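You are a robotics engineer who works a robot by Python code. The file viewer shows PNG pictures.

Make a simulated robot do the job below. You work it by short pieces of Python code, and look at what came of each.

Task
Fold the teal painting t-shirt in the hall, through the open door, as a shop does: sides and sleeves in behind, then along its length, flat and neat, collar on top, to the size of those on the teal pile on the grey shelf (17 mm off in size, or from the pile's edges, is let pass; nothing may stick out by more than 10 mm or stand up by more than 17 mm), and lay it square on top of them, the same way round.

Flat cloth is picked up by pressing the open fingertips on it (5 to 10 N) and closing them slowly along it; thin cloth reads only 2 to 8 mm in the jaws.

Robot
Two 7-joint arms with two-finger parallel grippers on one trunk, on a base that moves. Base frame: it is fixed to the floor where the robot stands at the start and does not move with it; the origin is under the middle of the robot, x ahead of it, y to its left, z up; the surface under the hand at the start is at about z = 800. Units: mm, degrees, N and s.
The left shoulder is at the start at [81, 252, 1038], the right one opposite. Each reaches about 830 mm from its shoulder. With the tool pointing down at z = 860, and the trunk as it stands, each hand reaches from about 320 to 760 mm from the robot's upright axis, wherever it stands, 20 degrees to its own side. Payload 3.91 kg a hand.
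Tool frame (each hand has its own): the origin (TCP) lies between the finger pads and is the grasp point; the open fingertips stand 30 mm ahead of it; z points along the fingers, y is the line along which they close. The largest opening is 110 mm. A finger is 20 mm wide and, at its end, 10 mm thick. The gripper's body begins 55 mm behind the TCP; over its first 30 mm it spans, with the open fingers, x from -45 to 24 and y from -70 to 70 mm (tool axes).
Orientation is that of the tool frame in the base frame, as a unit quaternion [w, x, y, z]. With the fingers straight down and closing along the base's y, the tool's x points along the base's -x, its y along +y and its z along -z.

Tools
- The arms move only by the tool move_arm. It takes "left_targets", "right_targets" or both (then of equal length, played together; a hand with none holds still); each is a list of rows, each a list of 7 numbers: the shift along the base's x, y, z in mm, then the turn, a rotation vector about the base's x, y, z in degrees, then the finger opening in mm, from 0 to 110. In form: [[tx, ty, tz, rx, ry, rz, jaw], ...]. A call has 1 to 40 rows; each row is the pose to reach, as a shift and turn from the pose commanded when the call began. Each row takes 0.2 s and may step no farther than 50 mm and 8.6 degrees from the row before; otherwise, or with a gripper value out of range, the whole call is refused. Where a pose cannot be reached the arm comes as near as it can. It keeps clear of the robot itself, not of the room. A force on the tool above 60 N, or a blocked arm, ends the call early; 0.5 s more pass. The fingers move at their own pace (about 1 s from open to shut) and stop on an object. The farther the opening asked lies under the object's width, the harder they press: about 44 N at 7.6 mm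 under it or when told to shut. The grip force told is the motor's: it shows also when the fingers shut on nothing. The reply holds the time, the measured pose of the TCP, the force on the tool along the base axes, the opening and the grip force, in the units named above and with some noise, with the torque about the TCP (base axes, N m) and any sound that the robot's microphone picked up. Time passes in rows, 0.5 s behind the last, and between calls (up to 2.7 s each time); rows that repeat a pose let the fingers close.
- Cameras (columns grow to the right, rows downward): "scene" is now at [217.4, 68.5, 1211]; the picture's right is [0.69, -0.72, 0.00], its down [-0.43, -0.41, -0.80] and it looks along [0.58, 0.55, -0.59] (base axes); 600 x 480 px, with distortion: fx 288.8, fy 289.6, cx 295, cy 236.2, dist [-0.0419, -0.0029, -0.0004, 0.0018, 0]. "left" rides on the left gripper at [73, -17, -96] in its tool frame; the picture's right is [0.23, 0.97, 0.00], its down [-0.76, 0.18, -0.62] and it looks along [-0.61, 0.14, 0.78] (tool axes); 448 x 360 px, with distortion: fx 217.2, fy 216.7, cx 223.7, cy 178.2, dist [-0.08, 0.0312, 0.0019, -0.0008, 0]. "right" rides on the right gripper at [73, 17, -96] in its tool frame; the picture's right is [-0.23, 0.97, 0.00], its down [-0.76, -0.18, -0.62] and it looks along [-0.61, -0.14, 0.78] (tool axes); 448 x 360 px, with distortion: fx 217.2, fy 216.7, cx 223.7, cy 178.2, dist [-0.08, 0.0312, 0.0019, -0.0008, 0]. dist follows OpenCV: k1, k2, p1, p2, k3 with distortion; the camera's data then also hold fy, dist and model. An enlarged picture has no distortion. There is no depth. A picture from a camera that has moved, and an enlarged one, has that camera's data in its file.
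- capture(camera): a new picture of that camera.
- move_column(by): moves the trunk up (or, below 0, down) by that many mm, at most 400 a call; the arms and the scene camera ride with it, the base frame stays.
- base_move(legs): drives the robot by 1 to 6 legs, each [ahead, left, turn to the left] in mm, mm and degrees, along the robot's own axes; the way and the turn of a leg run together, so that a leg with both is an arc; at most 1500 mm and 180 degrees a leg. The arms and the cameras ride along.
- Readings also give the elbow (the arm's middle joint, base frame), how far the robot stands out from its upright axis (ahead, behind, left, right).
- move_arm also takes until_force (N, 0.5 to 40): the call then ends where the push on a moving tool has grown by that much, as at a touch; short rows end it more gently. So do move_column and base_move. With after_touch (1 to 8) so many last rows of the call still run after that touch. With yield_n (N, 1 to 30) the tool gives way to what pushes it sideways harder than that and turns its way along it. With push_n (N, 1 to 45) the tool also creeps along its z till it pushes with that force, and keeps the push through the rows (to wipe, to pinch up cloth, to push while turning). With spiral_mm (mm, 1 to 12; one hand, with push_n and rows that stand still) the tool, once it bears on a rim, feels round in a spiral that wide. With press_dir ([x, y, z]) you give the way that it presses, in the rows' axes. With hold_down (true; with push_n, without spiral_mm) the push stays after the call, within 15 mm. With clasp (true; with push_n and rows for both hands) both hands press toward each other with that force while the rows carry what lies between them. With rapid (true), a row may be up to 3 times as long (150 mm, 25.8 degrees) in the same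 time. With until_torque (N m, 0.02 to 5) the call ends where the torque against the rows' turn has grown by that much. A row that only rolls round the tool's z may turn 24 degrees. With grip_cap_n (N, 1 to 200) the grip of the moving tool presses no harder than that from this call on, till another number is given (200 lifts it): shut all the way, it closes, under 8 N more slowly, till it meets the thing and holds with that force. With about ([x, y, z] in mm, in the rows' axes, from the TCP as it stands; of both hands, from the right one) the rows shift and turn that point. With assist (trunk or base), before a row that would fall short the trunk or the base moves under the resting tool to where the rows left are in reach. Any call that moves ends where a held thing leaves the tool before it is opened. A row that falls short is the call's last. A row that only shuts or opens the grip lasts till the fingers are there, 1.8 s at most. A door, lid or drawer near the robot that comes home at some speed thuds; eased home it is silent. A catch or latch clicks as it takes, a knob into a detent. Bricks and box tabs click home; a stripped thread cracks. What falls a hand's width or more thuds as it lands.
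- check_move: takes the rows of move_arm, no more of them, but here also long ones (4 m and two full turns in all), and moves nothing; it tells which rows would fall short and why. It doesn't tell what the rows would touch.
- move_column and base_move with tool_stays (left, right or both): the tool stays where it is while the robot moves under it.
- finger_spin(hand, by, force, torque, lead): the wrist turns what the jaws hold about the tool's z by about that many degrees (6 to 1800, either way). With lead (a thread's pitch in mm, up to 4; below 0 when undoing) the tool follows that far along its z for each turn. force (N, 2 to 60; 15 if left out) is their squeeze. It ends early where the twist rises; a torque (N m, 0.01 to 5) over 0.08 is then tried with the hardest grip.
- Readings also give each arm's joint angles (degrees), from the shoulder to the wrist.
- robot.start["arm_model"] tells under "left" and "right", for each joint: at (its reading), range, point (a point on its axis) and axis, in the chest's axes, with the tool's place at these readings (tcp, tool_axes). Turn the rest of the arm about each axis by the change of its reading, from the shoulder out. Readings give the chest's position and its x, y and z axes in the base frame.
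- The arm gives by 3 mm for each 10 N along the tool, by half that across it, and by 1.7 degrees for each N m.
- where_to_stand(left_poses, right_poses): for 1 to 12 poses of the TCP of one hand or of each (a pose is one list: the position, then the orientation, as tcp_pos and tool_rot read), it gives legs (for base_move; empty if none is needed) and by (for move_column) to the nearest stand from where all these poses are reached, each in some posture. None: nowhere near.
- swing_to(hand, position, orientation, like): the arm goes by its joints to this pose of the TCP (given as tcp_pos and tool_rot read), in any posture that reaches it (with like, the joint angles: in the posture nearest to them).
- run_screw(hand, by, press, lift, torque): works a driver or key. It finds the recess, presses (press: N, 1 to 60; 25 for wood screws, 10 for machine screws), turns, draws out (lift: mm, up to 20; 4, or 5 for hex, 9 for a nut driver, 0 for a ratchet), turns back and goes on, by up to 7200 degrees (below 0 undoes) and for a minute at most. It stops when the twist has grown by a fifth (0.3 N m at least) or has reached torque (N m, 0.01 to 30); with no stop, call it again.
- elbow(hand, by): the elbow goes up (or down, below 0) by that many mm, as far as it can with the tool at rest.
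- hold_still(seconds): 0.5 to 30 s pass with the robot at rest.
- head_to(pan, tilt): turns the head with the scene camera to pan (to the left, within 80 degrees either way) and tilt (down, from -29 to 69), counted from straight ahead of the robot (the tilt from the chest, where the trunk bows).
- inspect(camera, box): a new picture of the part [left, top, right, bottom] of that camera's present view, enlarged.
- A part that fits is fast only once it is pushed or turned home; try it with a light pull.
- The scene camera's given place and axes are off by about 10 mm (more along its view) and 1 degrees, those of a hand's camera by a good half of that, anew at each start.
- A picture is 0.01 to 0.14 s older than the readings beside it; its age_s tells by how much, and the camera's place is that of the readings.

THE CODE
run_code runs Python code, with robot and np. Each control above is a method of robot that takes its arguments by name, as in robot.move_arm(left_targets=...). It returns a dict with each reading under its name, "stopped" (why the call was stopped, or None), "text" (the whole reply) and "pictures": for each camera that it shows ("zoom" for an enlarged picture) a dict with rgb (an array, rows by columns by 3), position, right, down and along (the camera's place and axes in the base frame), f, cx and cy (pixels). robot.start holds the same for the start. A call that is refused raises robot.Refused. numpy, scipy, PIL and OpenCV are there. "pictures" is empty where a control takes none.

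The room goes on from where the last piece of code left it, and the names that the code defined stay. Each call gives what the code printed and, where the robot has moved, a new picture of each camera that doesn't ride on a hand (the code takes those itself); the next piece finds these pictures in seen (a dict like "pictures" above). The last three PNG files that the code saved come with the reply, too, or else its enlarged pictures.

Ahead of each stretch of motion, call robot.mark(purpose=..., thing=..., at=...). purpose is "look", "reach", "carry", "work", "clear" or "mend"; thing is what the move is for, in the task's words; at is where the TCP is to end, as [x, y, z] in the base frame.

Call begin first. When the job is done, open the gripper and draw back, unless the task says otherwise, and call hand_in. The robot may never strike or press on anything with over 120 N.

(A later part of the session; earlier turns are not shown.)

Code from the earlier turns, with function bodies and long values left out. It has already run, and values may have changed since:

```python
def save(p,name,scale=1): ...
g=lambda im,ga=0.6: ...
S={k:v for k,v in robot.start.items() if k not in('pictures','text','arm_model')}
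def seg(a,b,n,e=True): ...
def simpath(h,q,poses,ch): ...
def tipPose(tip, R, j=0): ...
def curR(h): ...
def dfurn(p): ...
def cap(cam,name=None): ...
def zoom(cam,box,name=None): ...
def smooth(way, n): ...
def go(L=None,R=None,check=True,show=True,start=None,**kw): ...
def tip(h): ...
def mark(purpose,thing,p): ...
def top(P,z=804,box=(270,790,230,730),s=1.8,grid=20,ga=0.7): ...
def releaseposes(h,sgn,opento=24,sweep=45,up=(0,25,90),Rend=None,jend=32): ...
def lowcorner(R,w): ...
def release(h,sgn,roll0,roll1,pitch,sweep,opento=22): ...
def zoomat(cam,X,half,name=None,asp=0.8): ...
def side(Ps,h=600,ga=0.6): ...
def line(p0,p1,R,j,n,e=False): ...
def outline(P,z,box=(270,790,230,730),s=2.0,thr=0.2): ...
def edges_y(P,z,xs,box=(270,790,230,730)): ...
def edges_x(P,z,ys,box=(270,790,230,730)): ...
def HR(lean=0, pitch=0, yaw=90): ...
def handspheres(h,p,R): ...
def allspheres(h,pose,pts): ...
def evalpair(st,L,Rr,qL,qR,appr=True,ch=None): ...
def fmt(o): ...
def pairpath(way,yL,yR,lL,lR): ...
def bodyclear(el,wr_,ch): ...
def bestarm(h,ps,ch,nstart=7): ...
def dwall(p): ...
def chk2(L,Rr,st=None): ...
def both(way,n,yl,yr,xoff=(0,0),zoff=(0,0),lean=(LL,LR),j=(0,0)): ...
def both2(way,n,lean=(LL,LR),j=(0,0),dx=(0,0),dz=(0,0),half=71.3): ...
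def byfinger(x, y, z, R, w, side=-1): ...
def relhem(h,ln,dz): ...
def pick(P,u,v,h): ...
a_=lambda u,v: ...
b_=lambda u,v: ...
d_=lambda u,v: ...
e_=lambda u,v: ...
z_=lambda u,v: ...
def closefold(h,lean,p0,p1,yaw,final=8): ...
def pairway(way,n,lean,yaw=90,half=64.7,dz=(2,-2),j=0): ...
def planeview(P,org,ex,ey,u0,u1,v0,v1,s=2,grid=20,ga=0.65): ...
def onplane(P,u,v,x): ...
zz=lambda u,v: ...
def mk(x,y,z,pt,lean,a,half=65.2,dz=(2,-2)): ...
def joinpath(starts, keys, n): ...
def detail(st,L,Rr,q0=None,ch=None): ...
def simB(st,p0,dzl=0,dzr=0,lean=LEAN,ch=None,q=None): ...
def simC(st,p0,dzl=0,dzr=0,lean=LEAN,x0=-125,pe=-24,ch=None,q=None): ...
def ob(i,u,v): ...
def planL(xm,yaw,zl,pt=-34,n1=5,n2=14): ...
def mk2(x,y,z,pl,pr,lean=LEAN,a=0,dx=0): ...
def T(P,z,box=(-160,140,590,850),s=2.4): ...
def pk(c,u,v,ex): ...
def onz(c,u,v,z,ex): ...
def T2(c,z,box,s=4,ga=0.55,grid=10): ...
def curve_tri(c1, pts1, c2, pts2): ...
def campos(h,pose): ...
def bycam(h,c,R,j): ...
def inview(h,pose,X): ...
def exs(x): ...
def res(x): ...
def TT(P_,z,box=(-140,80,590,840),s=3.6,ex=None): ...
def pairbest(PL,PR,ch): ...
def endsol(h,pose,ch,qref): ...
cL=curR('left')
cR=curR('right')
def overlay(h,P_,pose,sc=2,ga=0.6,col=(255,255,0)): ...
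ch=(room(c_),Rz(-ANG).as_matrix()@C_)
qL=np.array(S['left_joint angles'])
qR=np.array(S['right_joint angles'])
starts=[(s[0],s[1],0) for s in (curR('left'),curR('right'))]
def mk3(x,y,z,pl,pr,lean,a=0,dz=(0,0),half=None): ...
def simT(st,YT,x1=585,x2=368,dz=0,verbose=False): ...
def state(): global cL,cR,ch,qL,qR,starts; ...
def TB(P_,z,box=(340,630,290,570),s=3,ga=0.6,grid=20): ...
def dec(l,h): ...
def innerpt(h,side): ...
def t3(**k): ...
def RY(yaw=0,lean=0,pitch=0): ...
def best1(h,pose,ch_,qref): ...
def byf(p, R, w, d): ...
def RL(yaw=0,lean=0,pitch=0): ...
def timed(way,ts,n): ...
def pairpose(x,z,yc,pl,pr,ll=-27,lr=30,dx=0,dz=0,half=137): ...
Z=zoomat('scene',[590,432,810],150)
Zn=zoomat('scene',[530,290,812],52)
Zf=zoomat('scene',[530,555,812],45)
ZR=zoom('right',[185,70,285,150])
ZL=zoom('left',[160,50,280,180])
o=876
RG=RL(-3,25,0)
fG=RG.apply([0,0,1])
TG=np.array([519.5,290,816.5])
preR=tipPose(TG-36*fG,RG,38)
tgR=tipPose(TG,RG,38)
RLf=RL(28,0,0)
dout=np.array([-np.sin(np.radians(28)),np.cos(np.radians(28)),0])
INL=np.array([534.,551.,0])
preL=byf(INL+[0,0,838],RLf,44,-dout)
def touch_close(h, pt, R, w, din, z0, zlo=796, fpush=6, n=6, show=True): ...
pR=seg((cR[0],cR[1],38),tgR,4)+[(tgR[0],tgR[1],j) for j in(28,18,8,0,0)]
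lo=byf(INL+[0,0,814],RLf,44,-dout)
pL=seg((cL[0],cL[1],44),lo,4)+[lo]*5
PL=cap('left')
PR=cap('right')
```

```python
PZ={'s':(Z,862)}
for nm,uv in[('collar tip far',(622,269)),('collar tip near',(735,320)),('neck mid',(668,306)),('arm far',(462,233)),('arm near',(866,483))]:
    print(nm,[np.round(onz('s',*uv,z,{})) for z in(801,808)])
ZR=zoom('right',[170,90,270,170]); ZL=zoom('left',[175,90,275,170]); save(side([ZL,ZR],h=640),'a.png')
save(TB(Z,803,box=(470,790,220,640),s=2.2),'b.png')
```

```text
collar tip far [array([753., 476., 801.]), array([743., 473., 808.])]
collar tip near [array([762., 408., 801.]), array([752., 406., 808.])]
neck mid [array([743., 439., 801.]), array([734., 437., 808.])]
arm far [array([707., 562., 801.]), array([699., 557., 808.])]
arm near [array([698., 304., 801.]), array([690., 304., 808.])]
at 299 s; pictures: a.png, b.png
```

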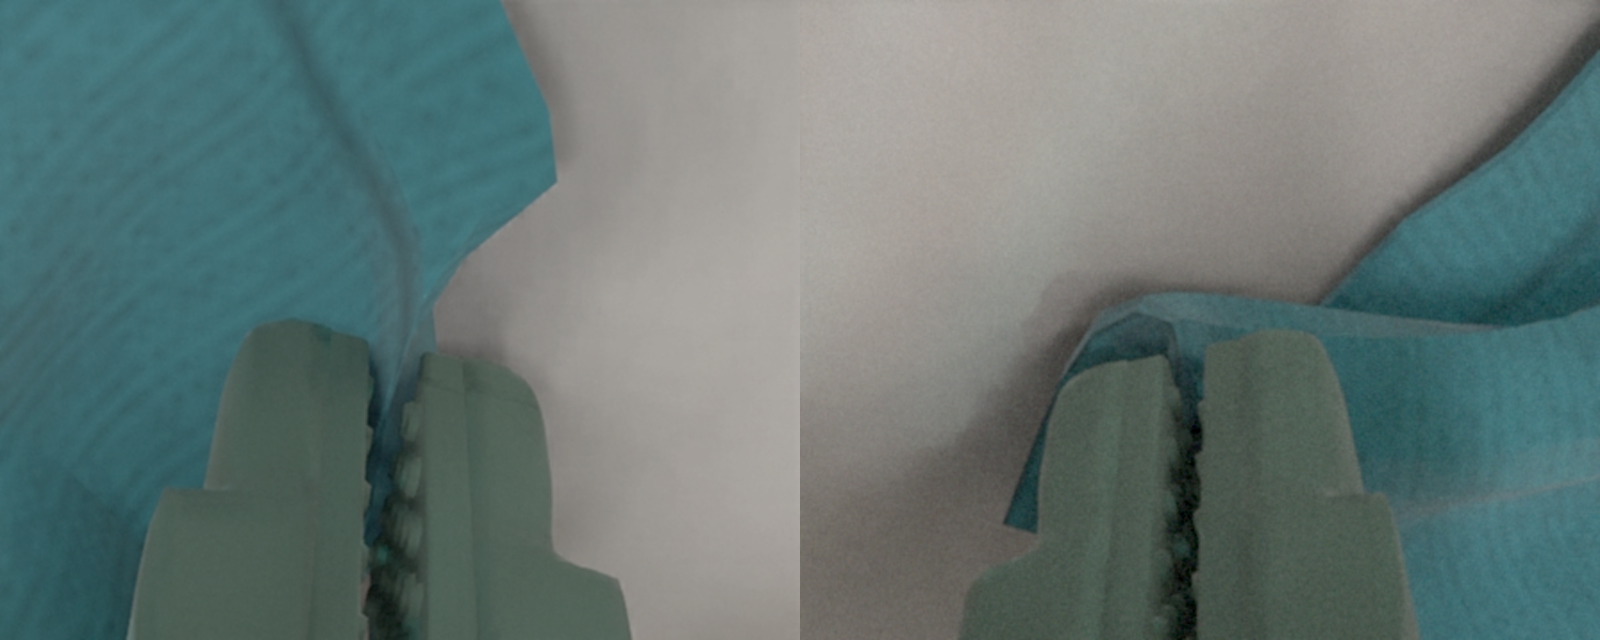

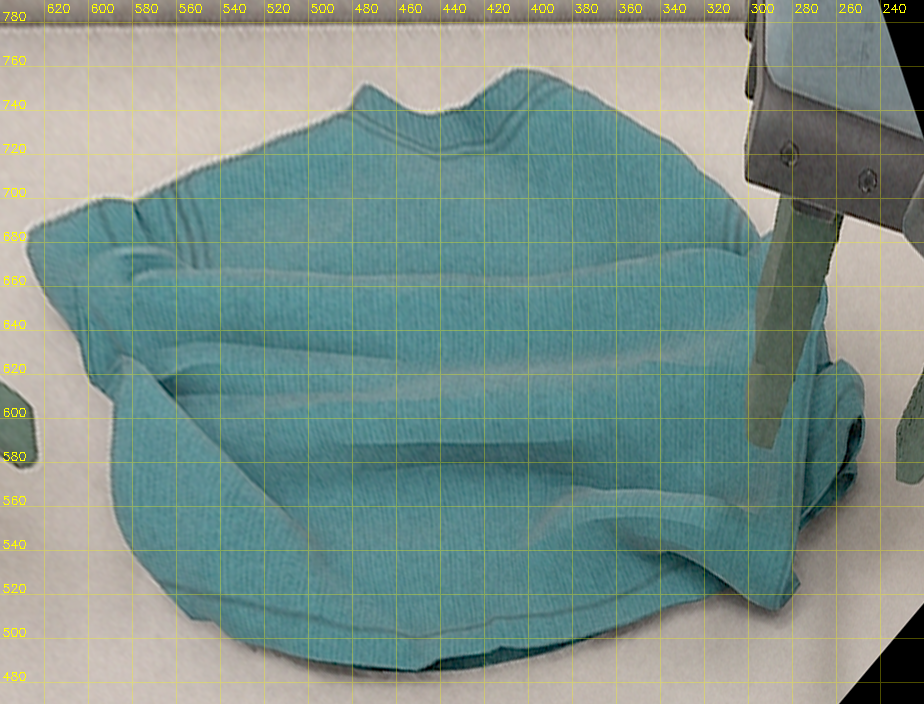

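```python
state()
wl=[starts[0],tipPose([522,556,838],RL(24,-3,0),0),tipPose([440,570,868],RL(10,-14,0),0),tipPose([336,577,852],RL(0,-20,-5),0)]
wr=[starts[1],tipPose([514,289,846],RL(-2,25,0),0),tipPose([455,289,868],RL(0,22,-3),0),tipPose([362,290,850],RL(0,16,-8),0)]
ts=np.array([0,.16,.55,1])
pL=timed(wl,ts,18); pR=timed(wr,ts,18)
print(fmt(evalpair(None,pL,pR,qL,qR,False,ch))); print(chk2(pL,pR))
```

```text
l err 0 jm 24 wall 26 furn 105 body 191 | r err 0 jm 10 wall 145 furn 123 body 86 | pair 167
every row is in reach
at 299 s; pictures: scene
```

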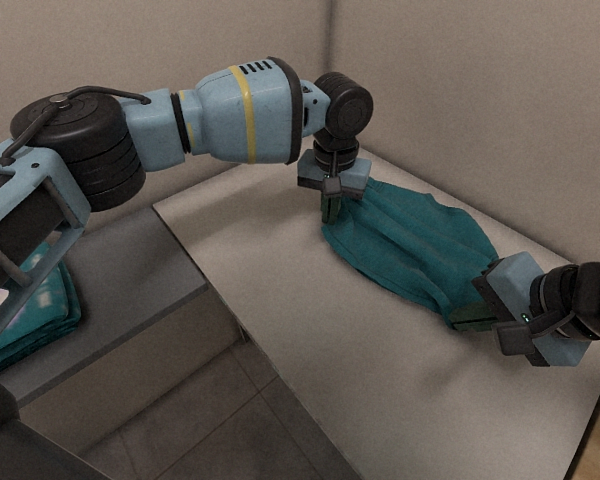

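```python
wl=[starts[0],tipPose([522,556,838],RL(24,-2,0),0),tipPose([440,570,868],RL(10,-6,0),0),tipPose([336,577,852],RL(0,-8,-6),0)]
pL=timed(wl,ts,18)
print(fmt(evalpair(None,pL,pR,qL,qR,False,ch)))
mark('mend','hem of the t-shirt, pulled flat',pL[-1][0])
r=go(L=pL,R=pR)
PL=cap('left'); PR=cap('right'); Z=zoomat('scene',[520,432,805],230)
save(g(Z['rgb']),'a.png',1.8); save(side([PL,PR],h=640),'b.png')
```

```text
l err 0 jm 21 wall 31 furn 123 body 190 | r err 0 jm 10 wall 145 furn 123 body 86 | pair 167
  left err 0.2 wall 31 furn 123 jm 21 q [129.  50. -91. 108. 104. -94.  29.] elbow [  74.  726. 1055.]
  right err 0.3 wall 145 furn 123 jm 10 q [123.  33. -84. 134.  89. -77. 132.] elbow [ 569.  -22. 1033.]
t 302.6 stopped: None
  left [270.5, 616.3, 878.9] [-0.05, -0.059, 0.994, -0.073] F [0.1, -0.7, 0.2] w 2.8 g 18.3 elb [-8.1, 730.2, 1055.0] q [128.6, 50.0, -91.0, 107.9, 103.8, -93.3, 29.0]
  right [331.7, 322.0, 878.3] [-0.074, -0.045, 0.987, 0.136] F [-0.6, -0.7, 0.1] w 2.1 g 17.3 elb [567.9, 43.9, 1032.0] q [122.5, 32.6, -83.8, 134.0, 88.0, -77.6, 132.7]
  base [23.8, 148.4, 36.1] out [560.0, 320.0, 560.0, 470.0] chest [75.1, 187.2, 1047.1] head [20.0, 48.1]
  >> left joints allow a turn about the tool's z of: [200.0, -140.0]
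  >> right joints allow a turn about the tool's z of: [40.0, -300.0]
at 303 s; pictures: scene, a.png, b.png
```

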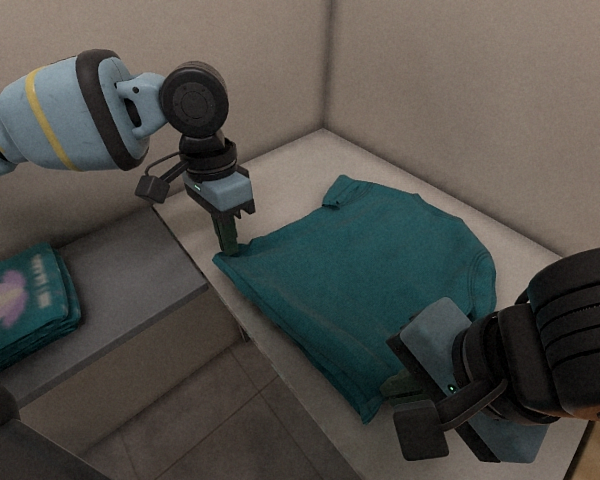

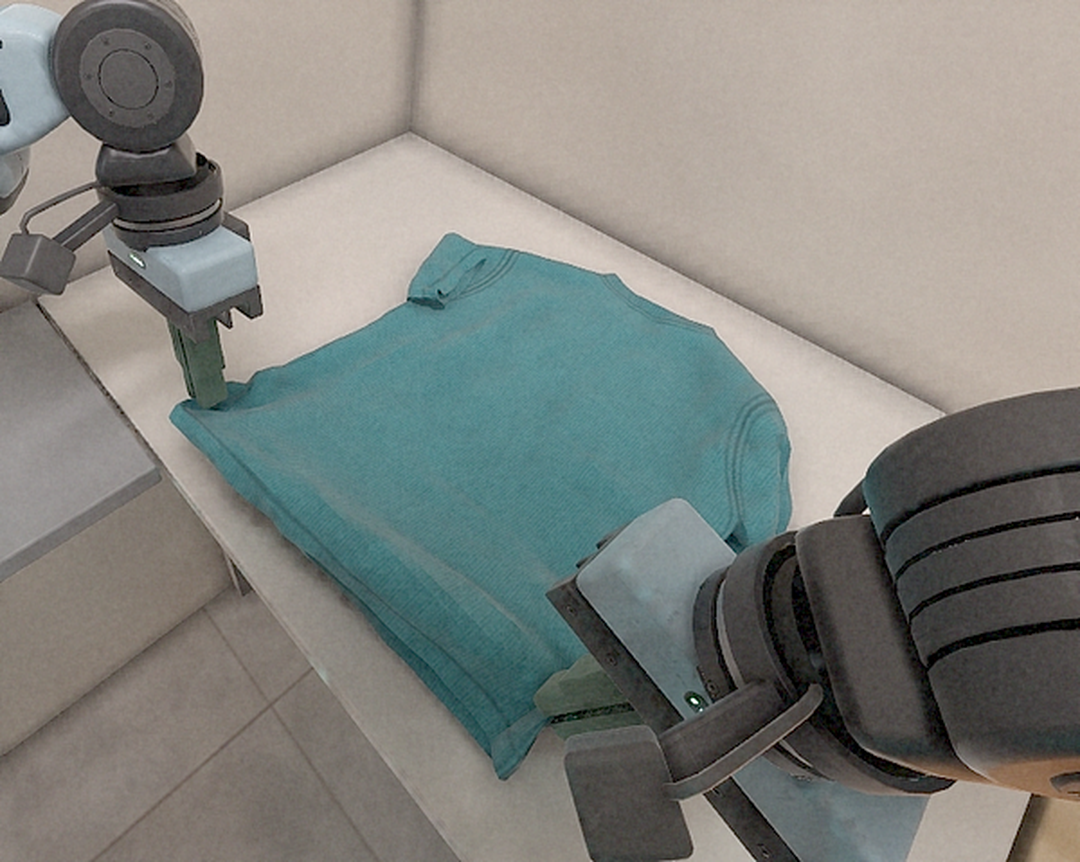

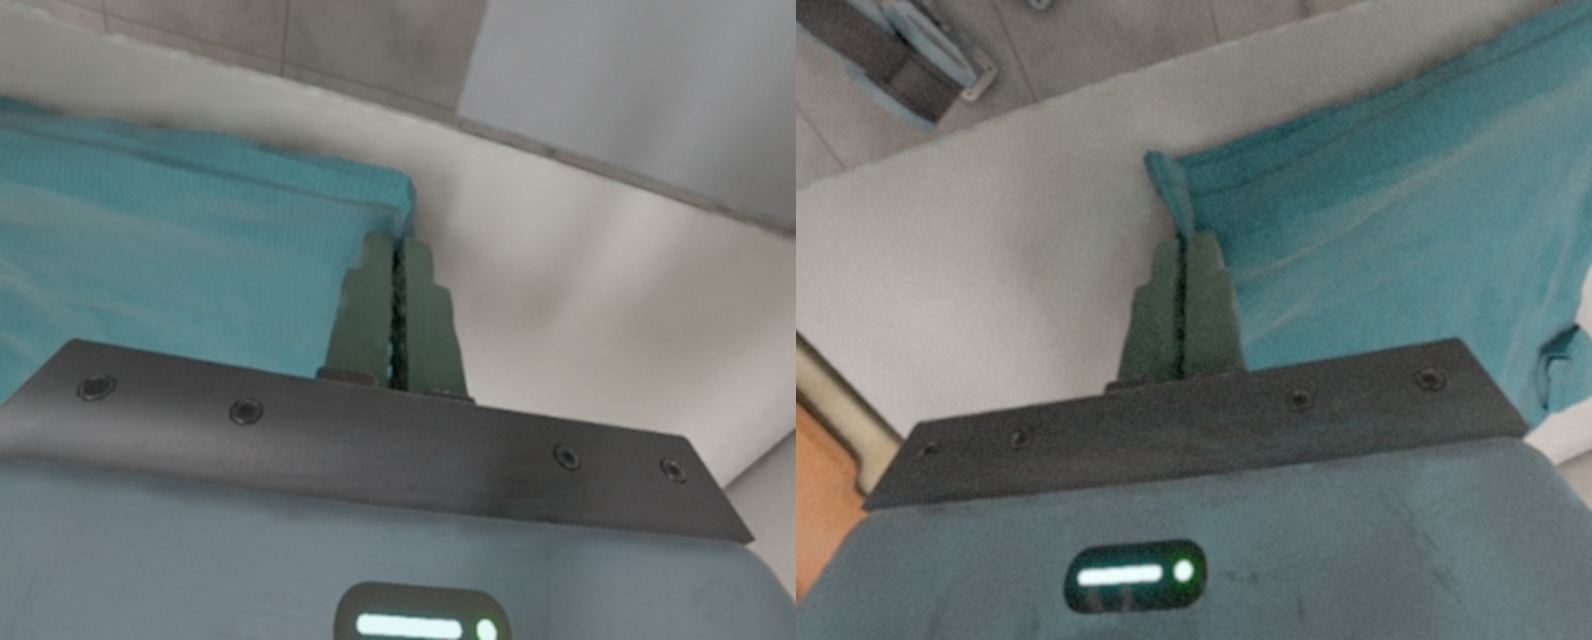

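```python
PZ={'s':(Z,862),'L':(PL,640),'R':(PR,640)}
for nm,uv in[('collar tip far',(613,275)),('collar tip near',(712,328)),('arm far',(515,251)),('arm near',(765,395)),('armpit far',(408,300)),('armpit near',(738,550))]:
    print(nm,[np.round(onz('s',*uv,z,{})) for z in(801,808)])
print('near corner',t3(s=(505,779),R=(1150-796,154)))
print('far corner',t3(s=(171,415),L=(408,175)))
print('hem',curve_tri('s',[(275,520),(320,565),(380,635),(440,700),(490,750)],'R',[(1180-796,157),(1280-796,122),(1350-796,97),(1450-796,60),(1520-796,25),(1560-796,5)]))
```

```text
collar tip far [array([731., 492., 801.]), array([722., 488., 808.])]
collar tip near [array([734., 392., 801.]), array([725., 390., 808.])]
arm far [array([688., 578., 801.]), array([680., 573., 808.])]
arm near [array([694., 324., 801.]), array([686., 324., 808.])]
armpit far [array([554., 595., 801.]), array([548., 590., 808.])]
armpit near [array([549., 272., 801.]), array([544., 272., 808.])]
near corner (array([320.5, 288.3, 845.5]), array([0.6, 0.6]))
far corner (array([304.8, 575.3, 853.1]), array([0.4, 0.4]))
hem [([315.9, 470.0, 839.8], 1.9), ([319.7, 428.3, 841.5], 0.0), ([327.9, 383.0, 809.6], 0.0), ([328.9, 334.7, 813.9], 0.0), ([326.4, 300.6, 835.4], 0.3)]
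at 303 s; pictures: none, as the robot has not moved
```

```python
state()
wl=[starts[0],tipPose([342,579,835],RL(0,-9,-5),0),tipPose([339,582,819],RL(0,-11,-2),0),tipPose([331,584,815],RL(0,-12,0),0)]
wr=[starts[1],tipPose([371,289,831],RL(0,18,-6),0),tipPose([367,287,812],RL(0,22,-2),0),tipPose([357,285,807],RL(0,23,0),0)]
ts=np.array([0,.35,.75,1])
pL=timed(wl,ts,8); pR=timed(wr,ts,8)
print(fmt(evalpair(None,pL,pR,qL,qR,False,ch)))
r=go(L=pL,R=pR,show=False)
PL=cap('left'); PR=cap('right'); Z=zoomat('scene',[520,432,805],230); Zf=zoomat('scene',[630,590,810],34)
print(S['left_wrist_force'],S['right_wrist_force'],S['left_width'],S['right_width'])
save(g(Z['rgb']),'a.png',1.8); save(side([PL,PR],h=640),'b.png'); save(g(Zf['rgb']),'c.png',1.8)
```

```text
l err 0 jm 22 wall 23 furn 103 body 215 | r err 0 jm 2 wall 145 furn 114 body 52 | pair 193
  left err 0.1 wall 23 furn 103 jm 22 q [124.  56. -91. 111. 100. -84.  25.] elbow [  41.  734. 1035.]
  right err 0.2 wall 145 furn 114 jm 2 q [118.  34. -91. 142.  66. -77. 140.] elbow [ 567.  -27. 1004.]
[0.3, -1.8, 0.3] [-0.7, -0.3, -0.2] 3.1 2.1
at 305 s; pictures: scene, a.png, b.png, c.png
```

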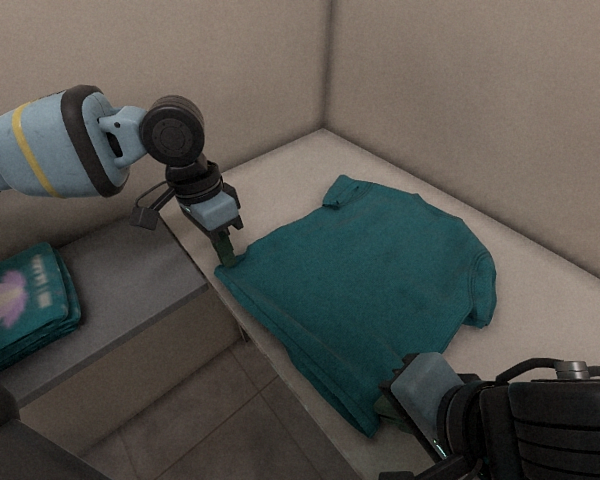

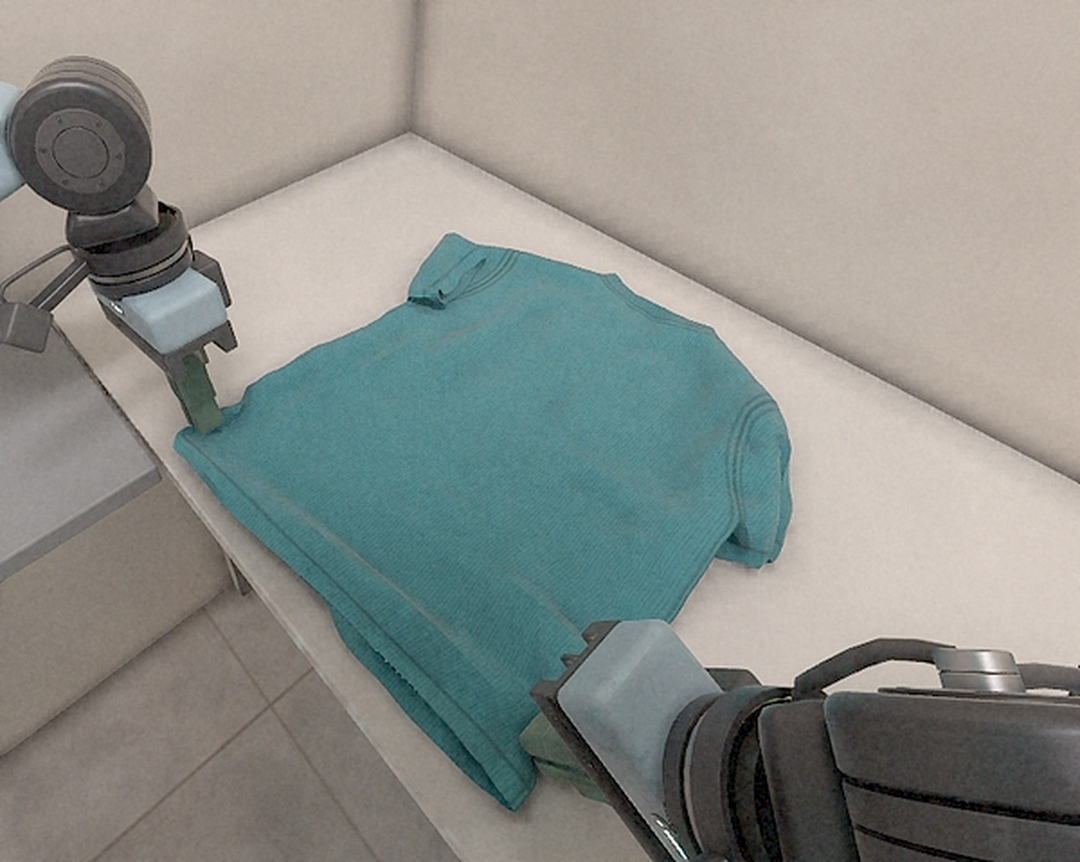

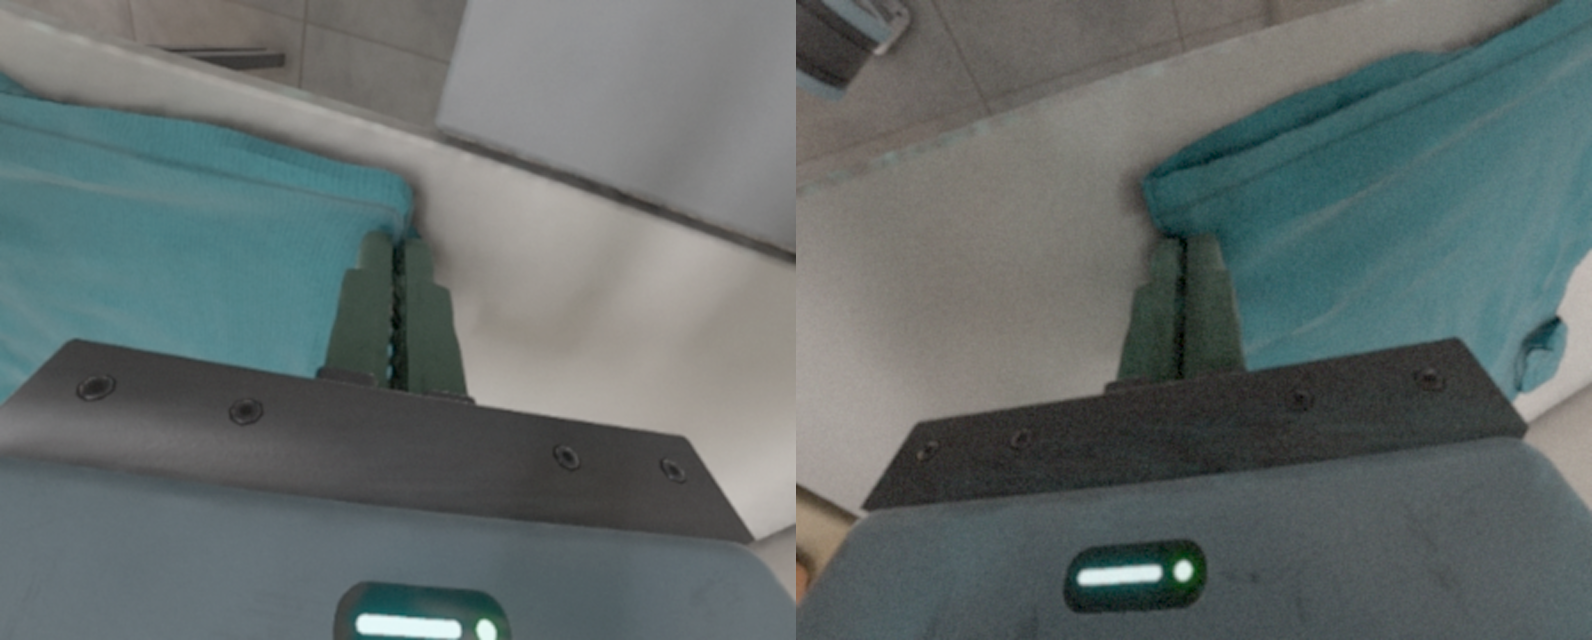

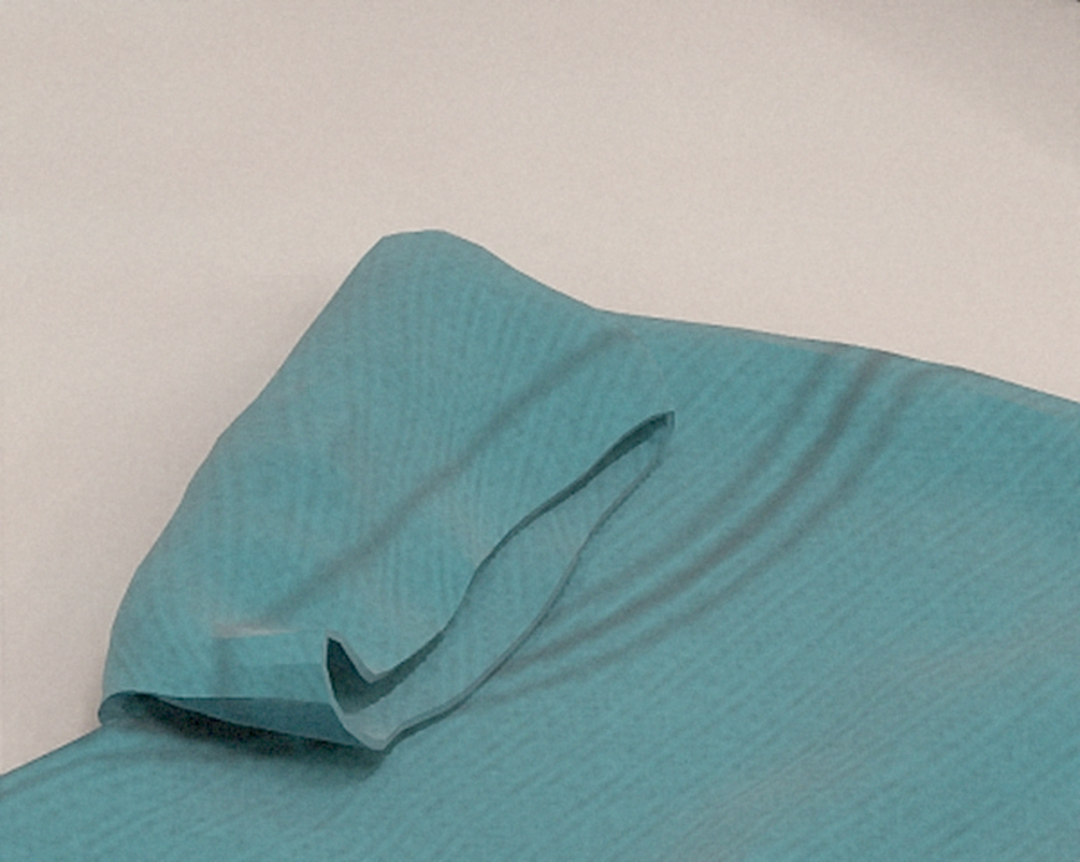

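```python
state()
PZ={'f':(Zf,862)}
for nm,uv in[('cuff tip',(672,413)),('cuff mid low ply',(560,585)),('cuff low',(385,748)),('corner up',(330,635)),('armpit',(103,712)),('fold top',(420,232)),('fold mid',(220,440))]:
    print(nm,[np.round(onz('f',*uv,z,{})) for z in(805,815,825)])
for yaw,ln,pt in[(0,25,0),(0,25,10),(-10,30,10),(0,35,5),(0,0,20)]:
    ps=tipPose([590,592,808],RL(yaw,ln,pt),40)
    o=simpath('right',qR,smooth([cR,tipPose([480,400,920],RL(0,20,0),40),ps],14),ch); print(yaw,ln,pt,'err',round(o[-1][1],1),np.round(o[-1][0]))
```

```text
cuff tip [array([653., 586., 805.]), array([642., 579., 815.]), array([631., 571., 825.])]
cuff mid low ply [array([614., 572., 805.]), array([604., 565., 815.]), array([594., 557., 825.])]
cuff low [array([573., 564., 805.]), array([565., 557., 815.]), array([556., 550., 825.])]
corner up [array([584., 584., 805.]), array([575., 577., 815.]), array([566., 569., 825.])]
armpit [array([551., 593., 805.]), array([543., 585., 815.]), array([534., 577., 825.])]
fold top [array([657., 638., 805.]), array([646., 629., 815.]), array([635., 620., 825.])]
fold mid [array([601., 623., 805.]), array([592., 614., 815.]), array([582., 606., 825.])]
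0 25 0 err 0.1 [119. -17. -81.  21.  89. -67.  65.]
0 25 10 err 0.1 [119. -10. -87.  40.  79. -63.  79.]
-10 30 10 err 0.0 [119.  -6. -89.  50.  72. -59.  97.]
0 35 5 err 0.0 [116.  -2. -83.  50.  80. -55.  80.]
0 0 20 err 37.5 [121. -22. -87.  28.  65. -82.  81.]
at 305 s; pictures: none, as the robot has not moved
```

```python
state()
tr=tip('right'); fR=cR[1].apply([0,0,1])
oR=[(cR[0],cR[1],j) for j in(10,20)]
hov=tipPose([590,548,868],RL(0,30,8),36)
wr=[oR[-1],tipPose(tr-30*fR+[4,0,6],RL(0,20,0),26),tipPose([440,350,905],RL(0,18,0),32),tipPose([545,480,900],RL(0,25,5),36),hov]
ts=np.array([0,.14,.45,.8,1])
pR=oR+timed(wr,ts,18)
print(fmt(evalpair(None,[starts[0]]*len(pR),pR,qL,qR,False,ch)))
mark('reach','far sleeve cuff of the t-shirt',hov[0])
r=go(R=pR)
PL=cap('left'); PR=cap('right'); Ps=cap('scene'); ZR=zoom('right',[170,70,350,214])
save(g(ZR['rgb']),'a.png',2.4); save(side([PL,PR],h=640),'b.png')
```

```text
l err 0 jm 31 wall 23 furn 101 body 222 | r err 1 jm 1 wall 145 furn 112 body 46 | pair 104
  right err 0.5 wall 145 furn 112 jm 1 q [122.   5. -83.  64.  79. -65.  87.] elbow [ 525.  133. 1031.]
t 309.6 stopped: None
  left [262.5, 623.6, 845.1] [0.008, -0.056, 0.993, -0.106] F [-0.4, -0.4, 0.3] w 2.8 g 17.6 elb [-42.9, 733.9, 1033.9] q [123.0, 56.1, -90.0, 111.1, 100.3, -84.2, 24.7]
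  right [522.4, 596.1, 894.2] [0.055, -0.071, 0.961, 0.262] F [-1.1, -2.1, -1.2] w 35.0 g 0.0 elb [506.8, 191.0, 1032.0] q [122.4, 5.0, -83.7, 64.2, 78.9, -64.7, 88.0]
  base [23.8, 148.4, 36.1] out [700.0, 320.0, 580.0, 320.0] chest [75.6, 187.3, 1047.4] head [20.0, 48.1]
  >> right joints allow a turn about the tool's z of: [110.0, -260.0]
at 310 s; pictures: scene, a.png, b.png
```

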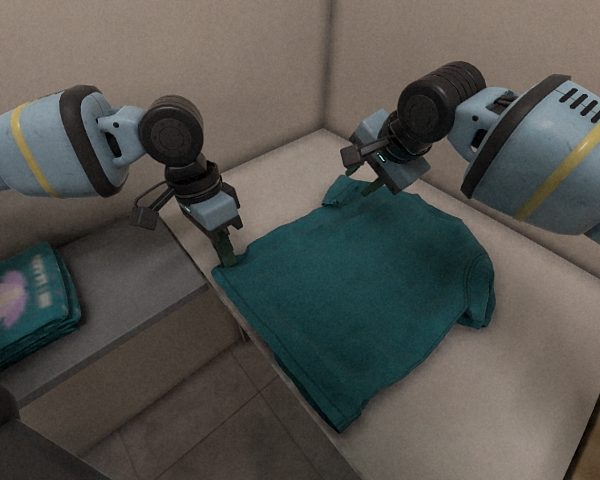

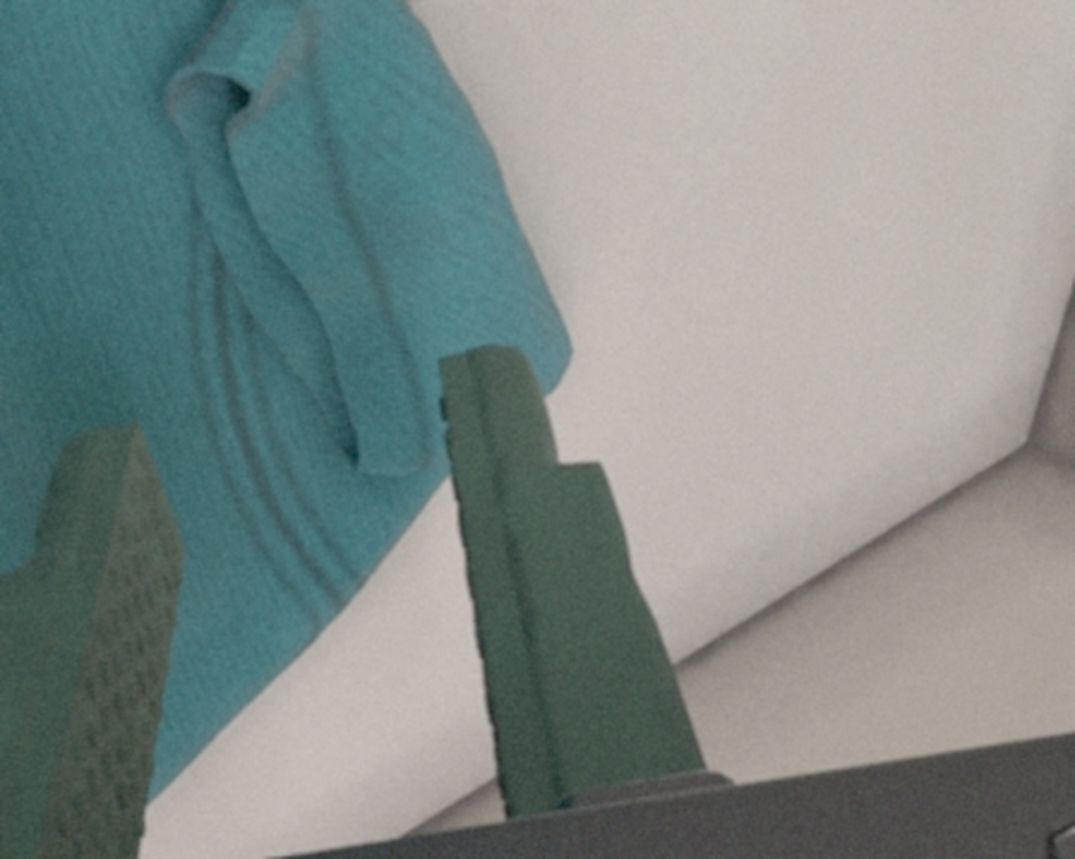

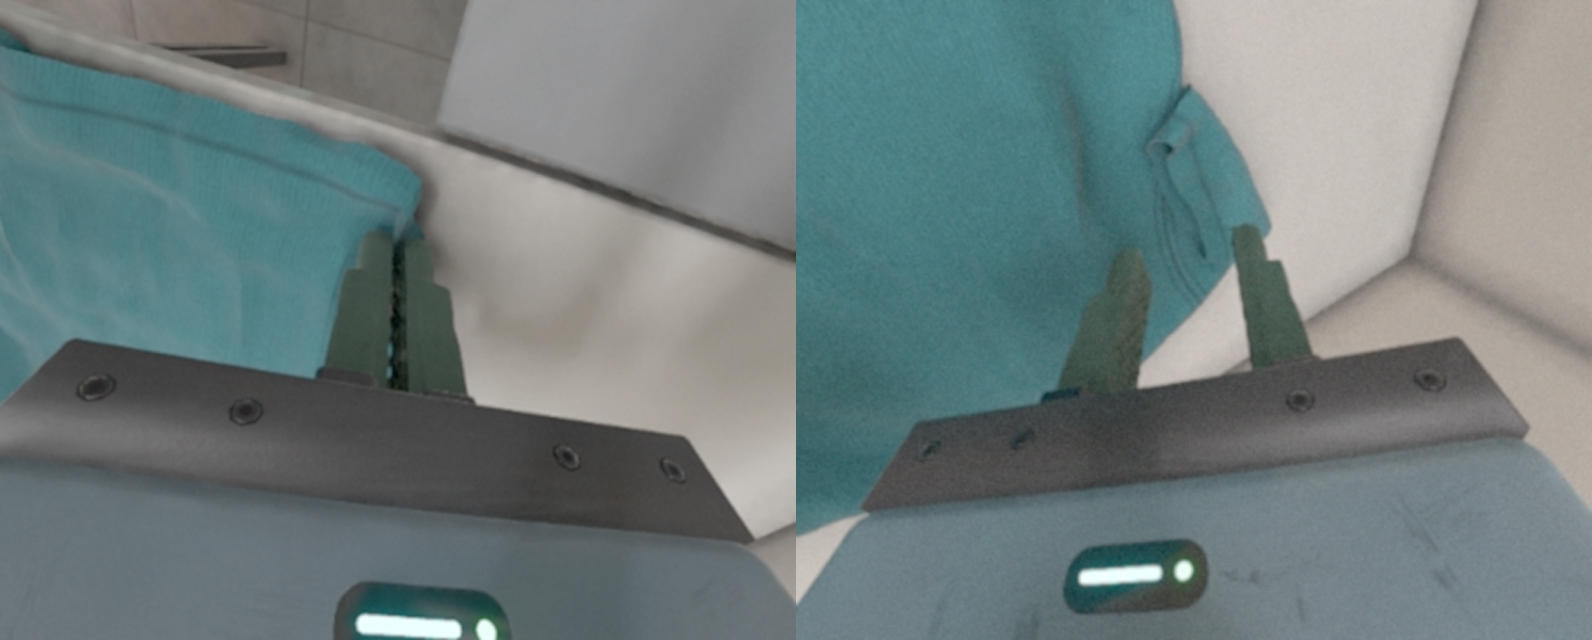

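```python
Z=zoomat('scene',[500,420,805],190); Zf=zoomat('scene',[615,590,810],34); ZR=zoom('right',[185,40,285,160])
save(TB(Z,801,box=(270,780,180,680),s=1.8),'a.png'); save(side([Zf,ZR],h=700),'b.png')
Zn=zoomat('scene',[620,270,810],55); Zh=zoomat('scene',[330,330,805],85); save(side([Zn,Zh],h=700),'c.png')
```

```text
at 310 s; pictures: a.png, b.png, c.png
```

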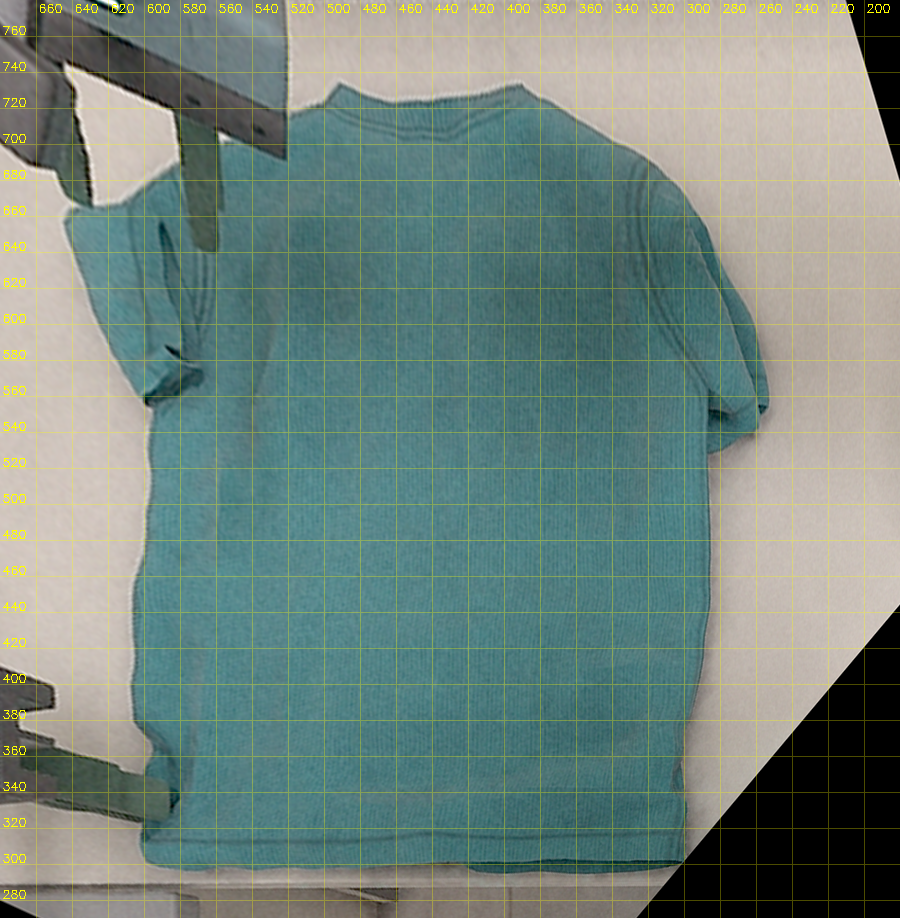

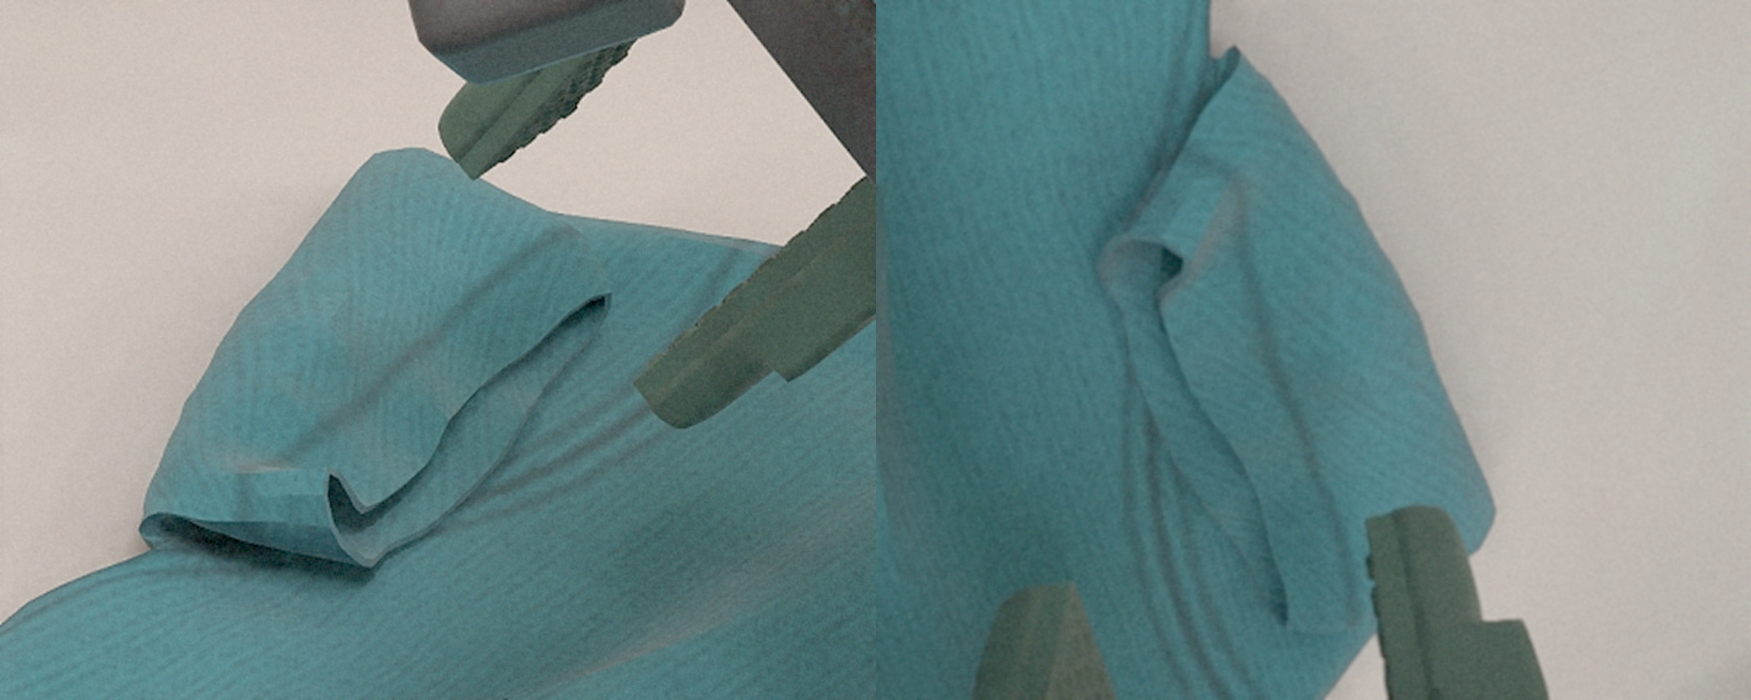

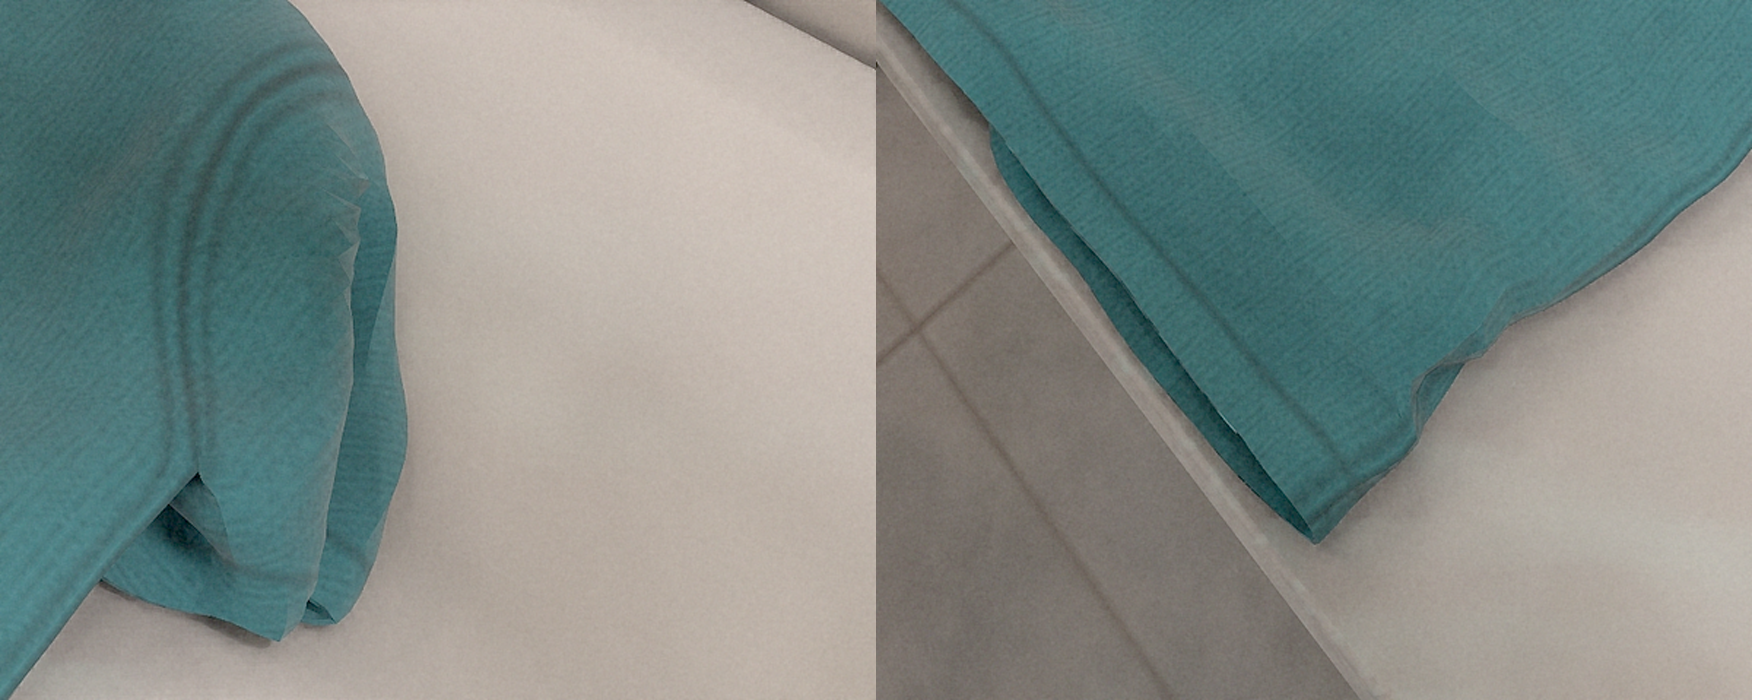

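```python
PZ={'f':(Zf,700),'r':(ZR,700)}; EX={}; o=876
print('tip',t3(f=(609,295),r=(1287-o,626)))
print('corner top',t3(f=(330,475),r=(1181-o,260)))
print('corner valley',t3(f=(366,512),r=(1160-o,292)))
print('low ply corner',t3(f=(372,566),r=(1103-o,272)))
print('armpit loop',t3(f=(142,518),r=(1236-o,47)))
print('fold top',t3(f=(395,150),r=(1494-o,512)))
print('top ply',curve_tri('f',[(400,487),(430,462),(450,420),(480,388),(520,357),(565,318)],'r',[(1160-o,292),(1165-o,330),(1190-o,390),(1220-o,435),(1250-o,470),(1270-o,530),(1283-o,580),(1287-o,626)]))
print('low ply',curve_tri('f',[(400,545),(440,520),(480,482),(515,432),(545,385),(580,345)],'r',[(1103-o,272),(1125-o,330),(1135-o,380),(1160-o,440),(1195-o,500),(1240-o,560),(1275-o,615)]))
print('armhole',curve_tri('f',[(500,468),(600,405),(690,310)],'r',[(1140-o,400),(1150-o,480),(1165-o,560),(1200-o,630),(1240-o,680)]))
```

```text
tip (array([651.2, 587.1, 805.8]), array([1.3, 1.3]))
corner top (array([564.7, 570. , 826.4]), array([0.8, 0.8]))
corner valley (array([574.1, 570.9, 813.3]), array([1.8, 1.8]))
low ply corner (array([570.3, 565. , 808.1]), array([1.6, 1.6]))
armpit loop (array([545.5, 589.7, 815.5]), array([0.5, 0.5]))
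fold top (array([621.4, 613.3, 836.9]), array([1.9, 1.9]))
top ply [([596.4, 580.3, 799.0], 0.1), ([617.2, 591.2, 785.6], 0.0), ([624.9, 594.4, 788.6], 0.1), ([630.3, 593.2, 793.4], 0.1), ([641.2, 594.2, 793.8], 0.0), ([646.1, 590.1, 802.1], 0.1)]
low ply [([588.1, 572.1, 796.7], 0.0), ([599.4, 573.6, 794.6], 0.1), ([612.5, 576.7, 793.4], 0.0), ([623.2, 579.3, 796.5], 0.0), ([636.3, 584.5, 796.3], 0.0), ([652.2, 590.4, 792.9], 0.1)]
armhole [([601.4, 565.1, 810.2], 0.1), ([625.3, 565.2, 810.1], 0.1), ([656.1, 573.8, 807.8], 2.4)]
at 310 s; pictures: none, as the robot has not moved
```

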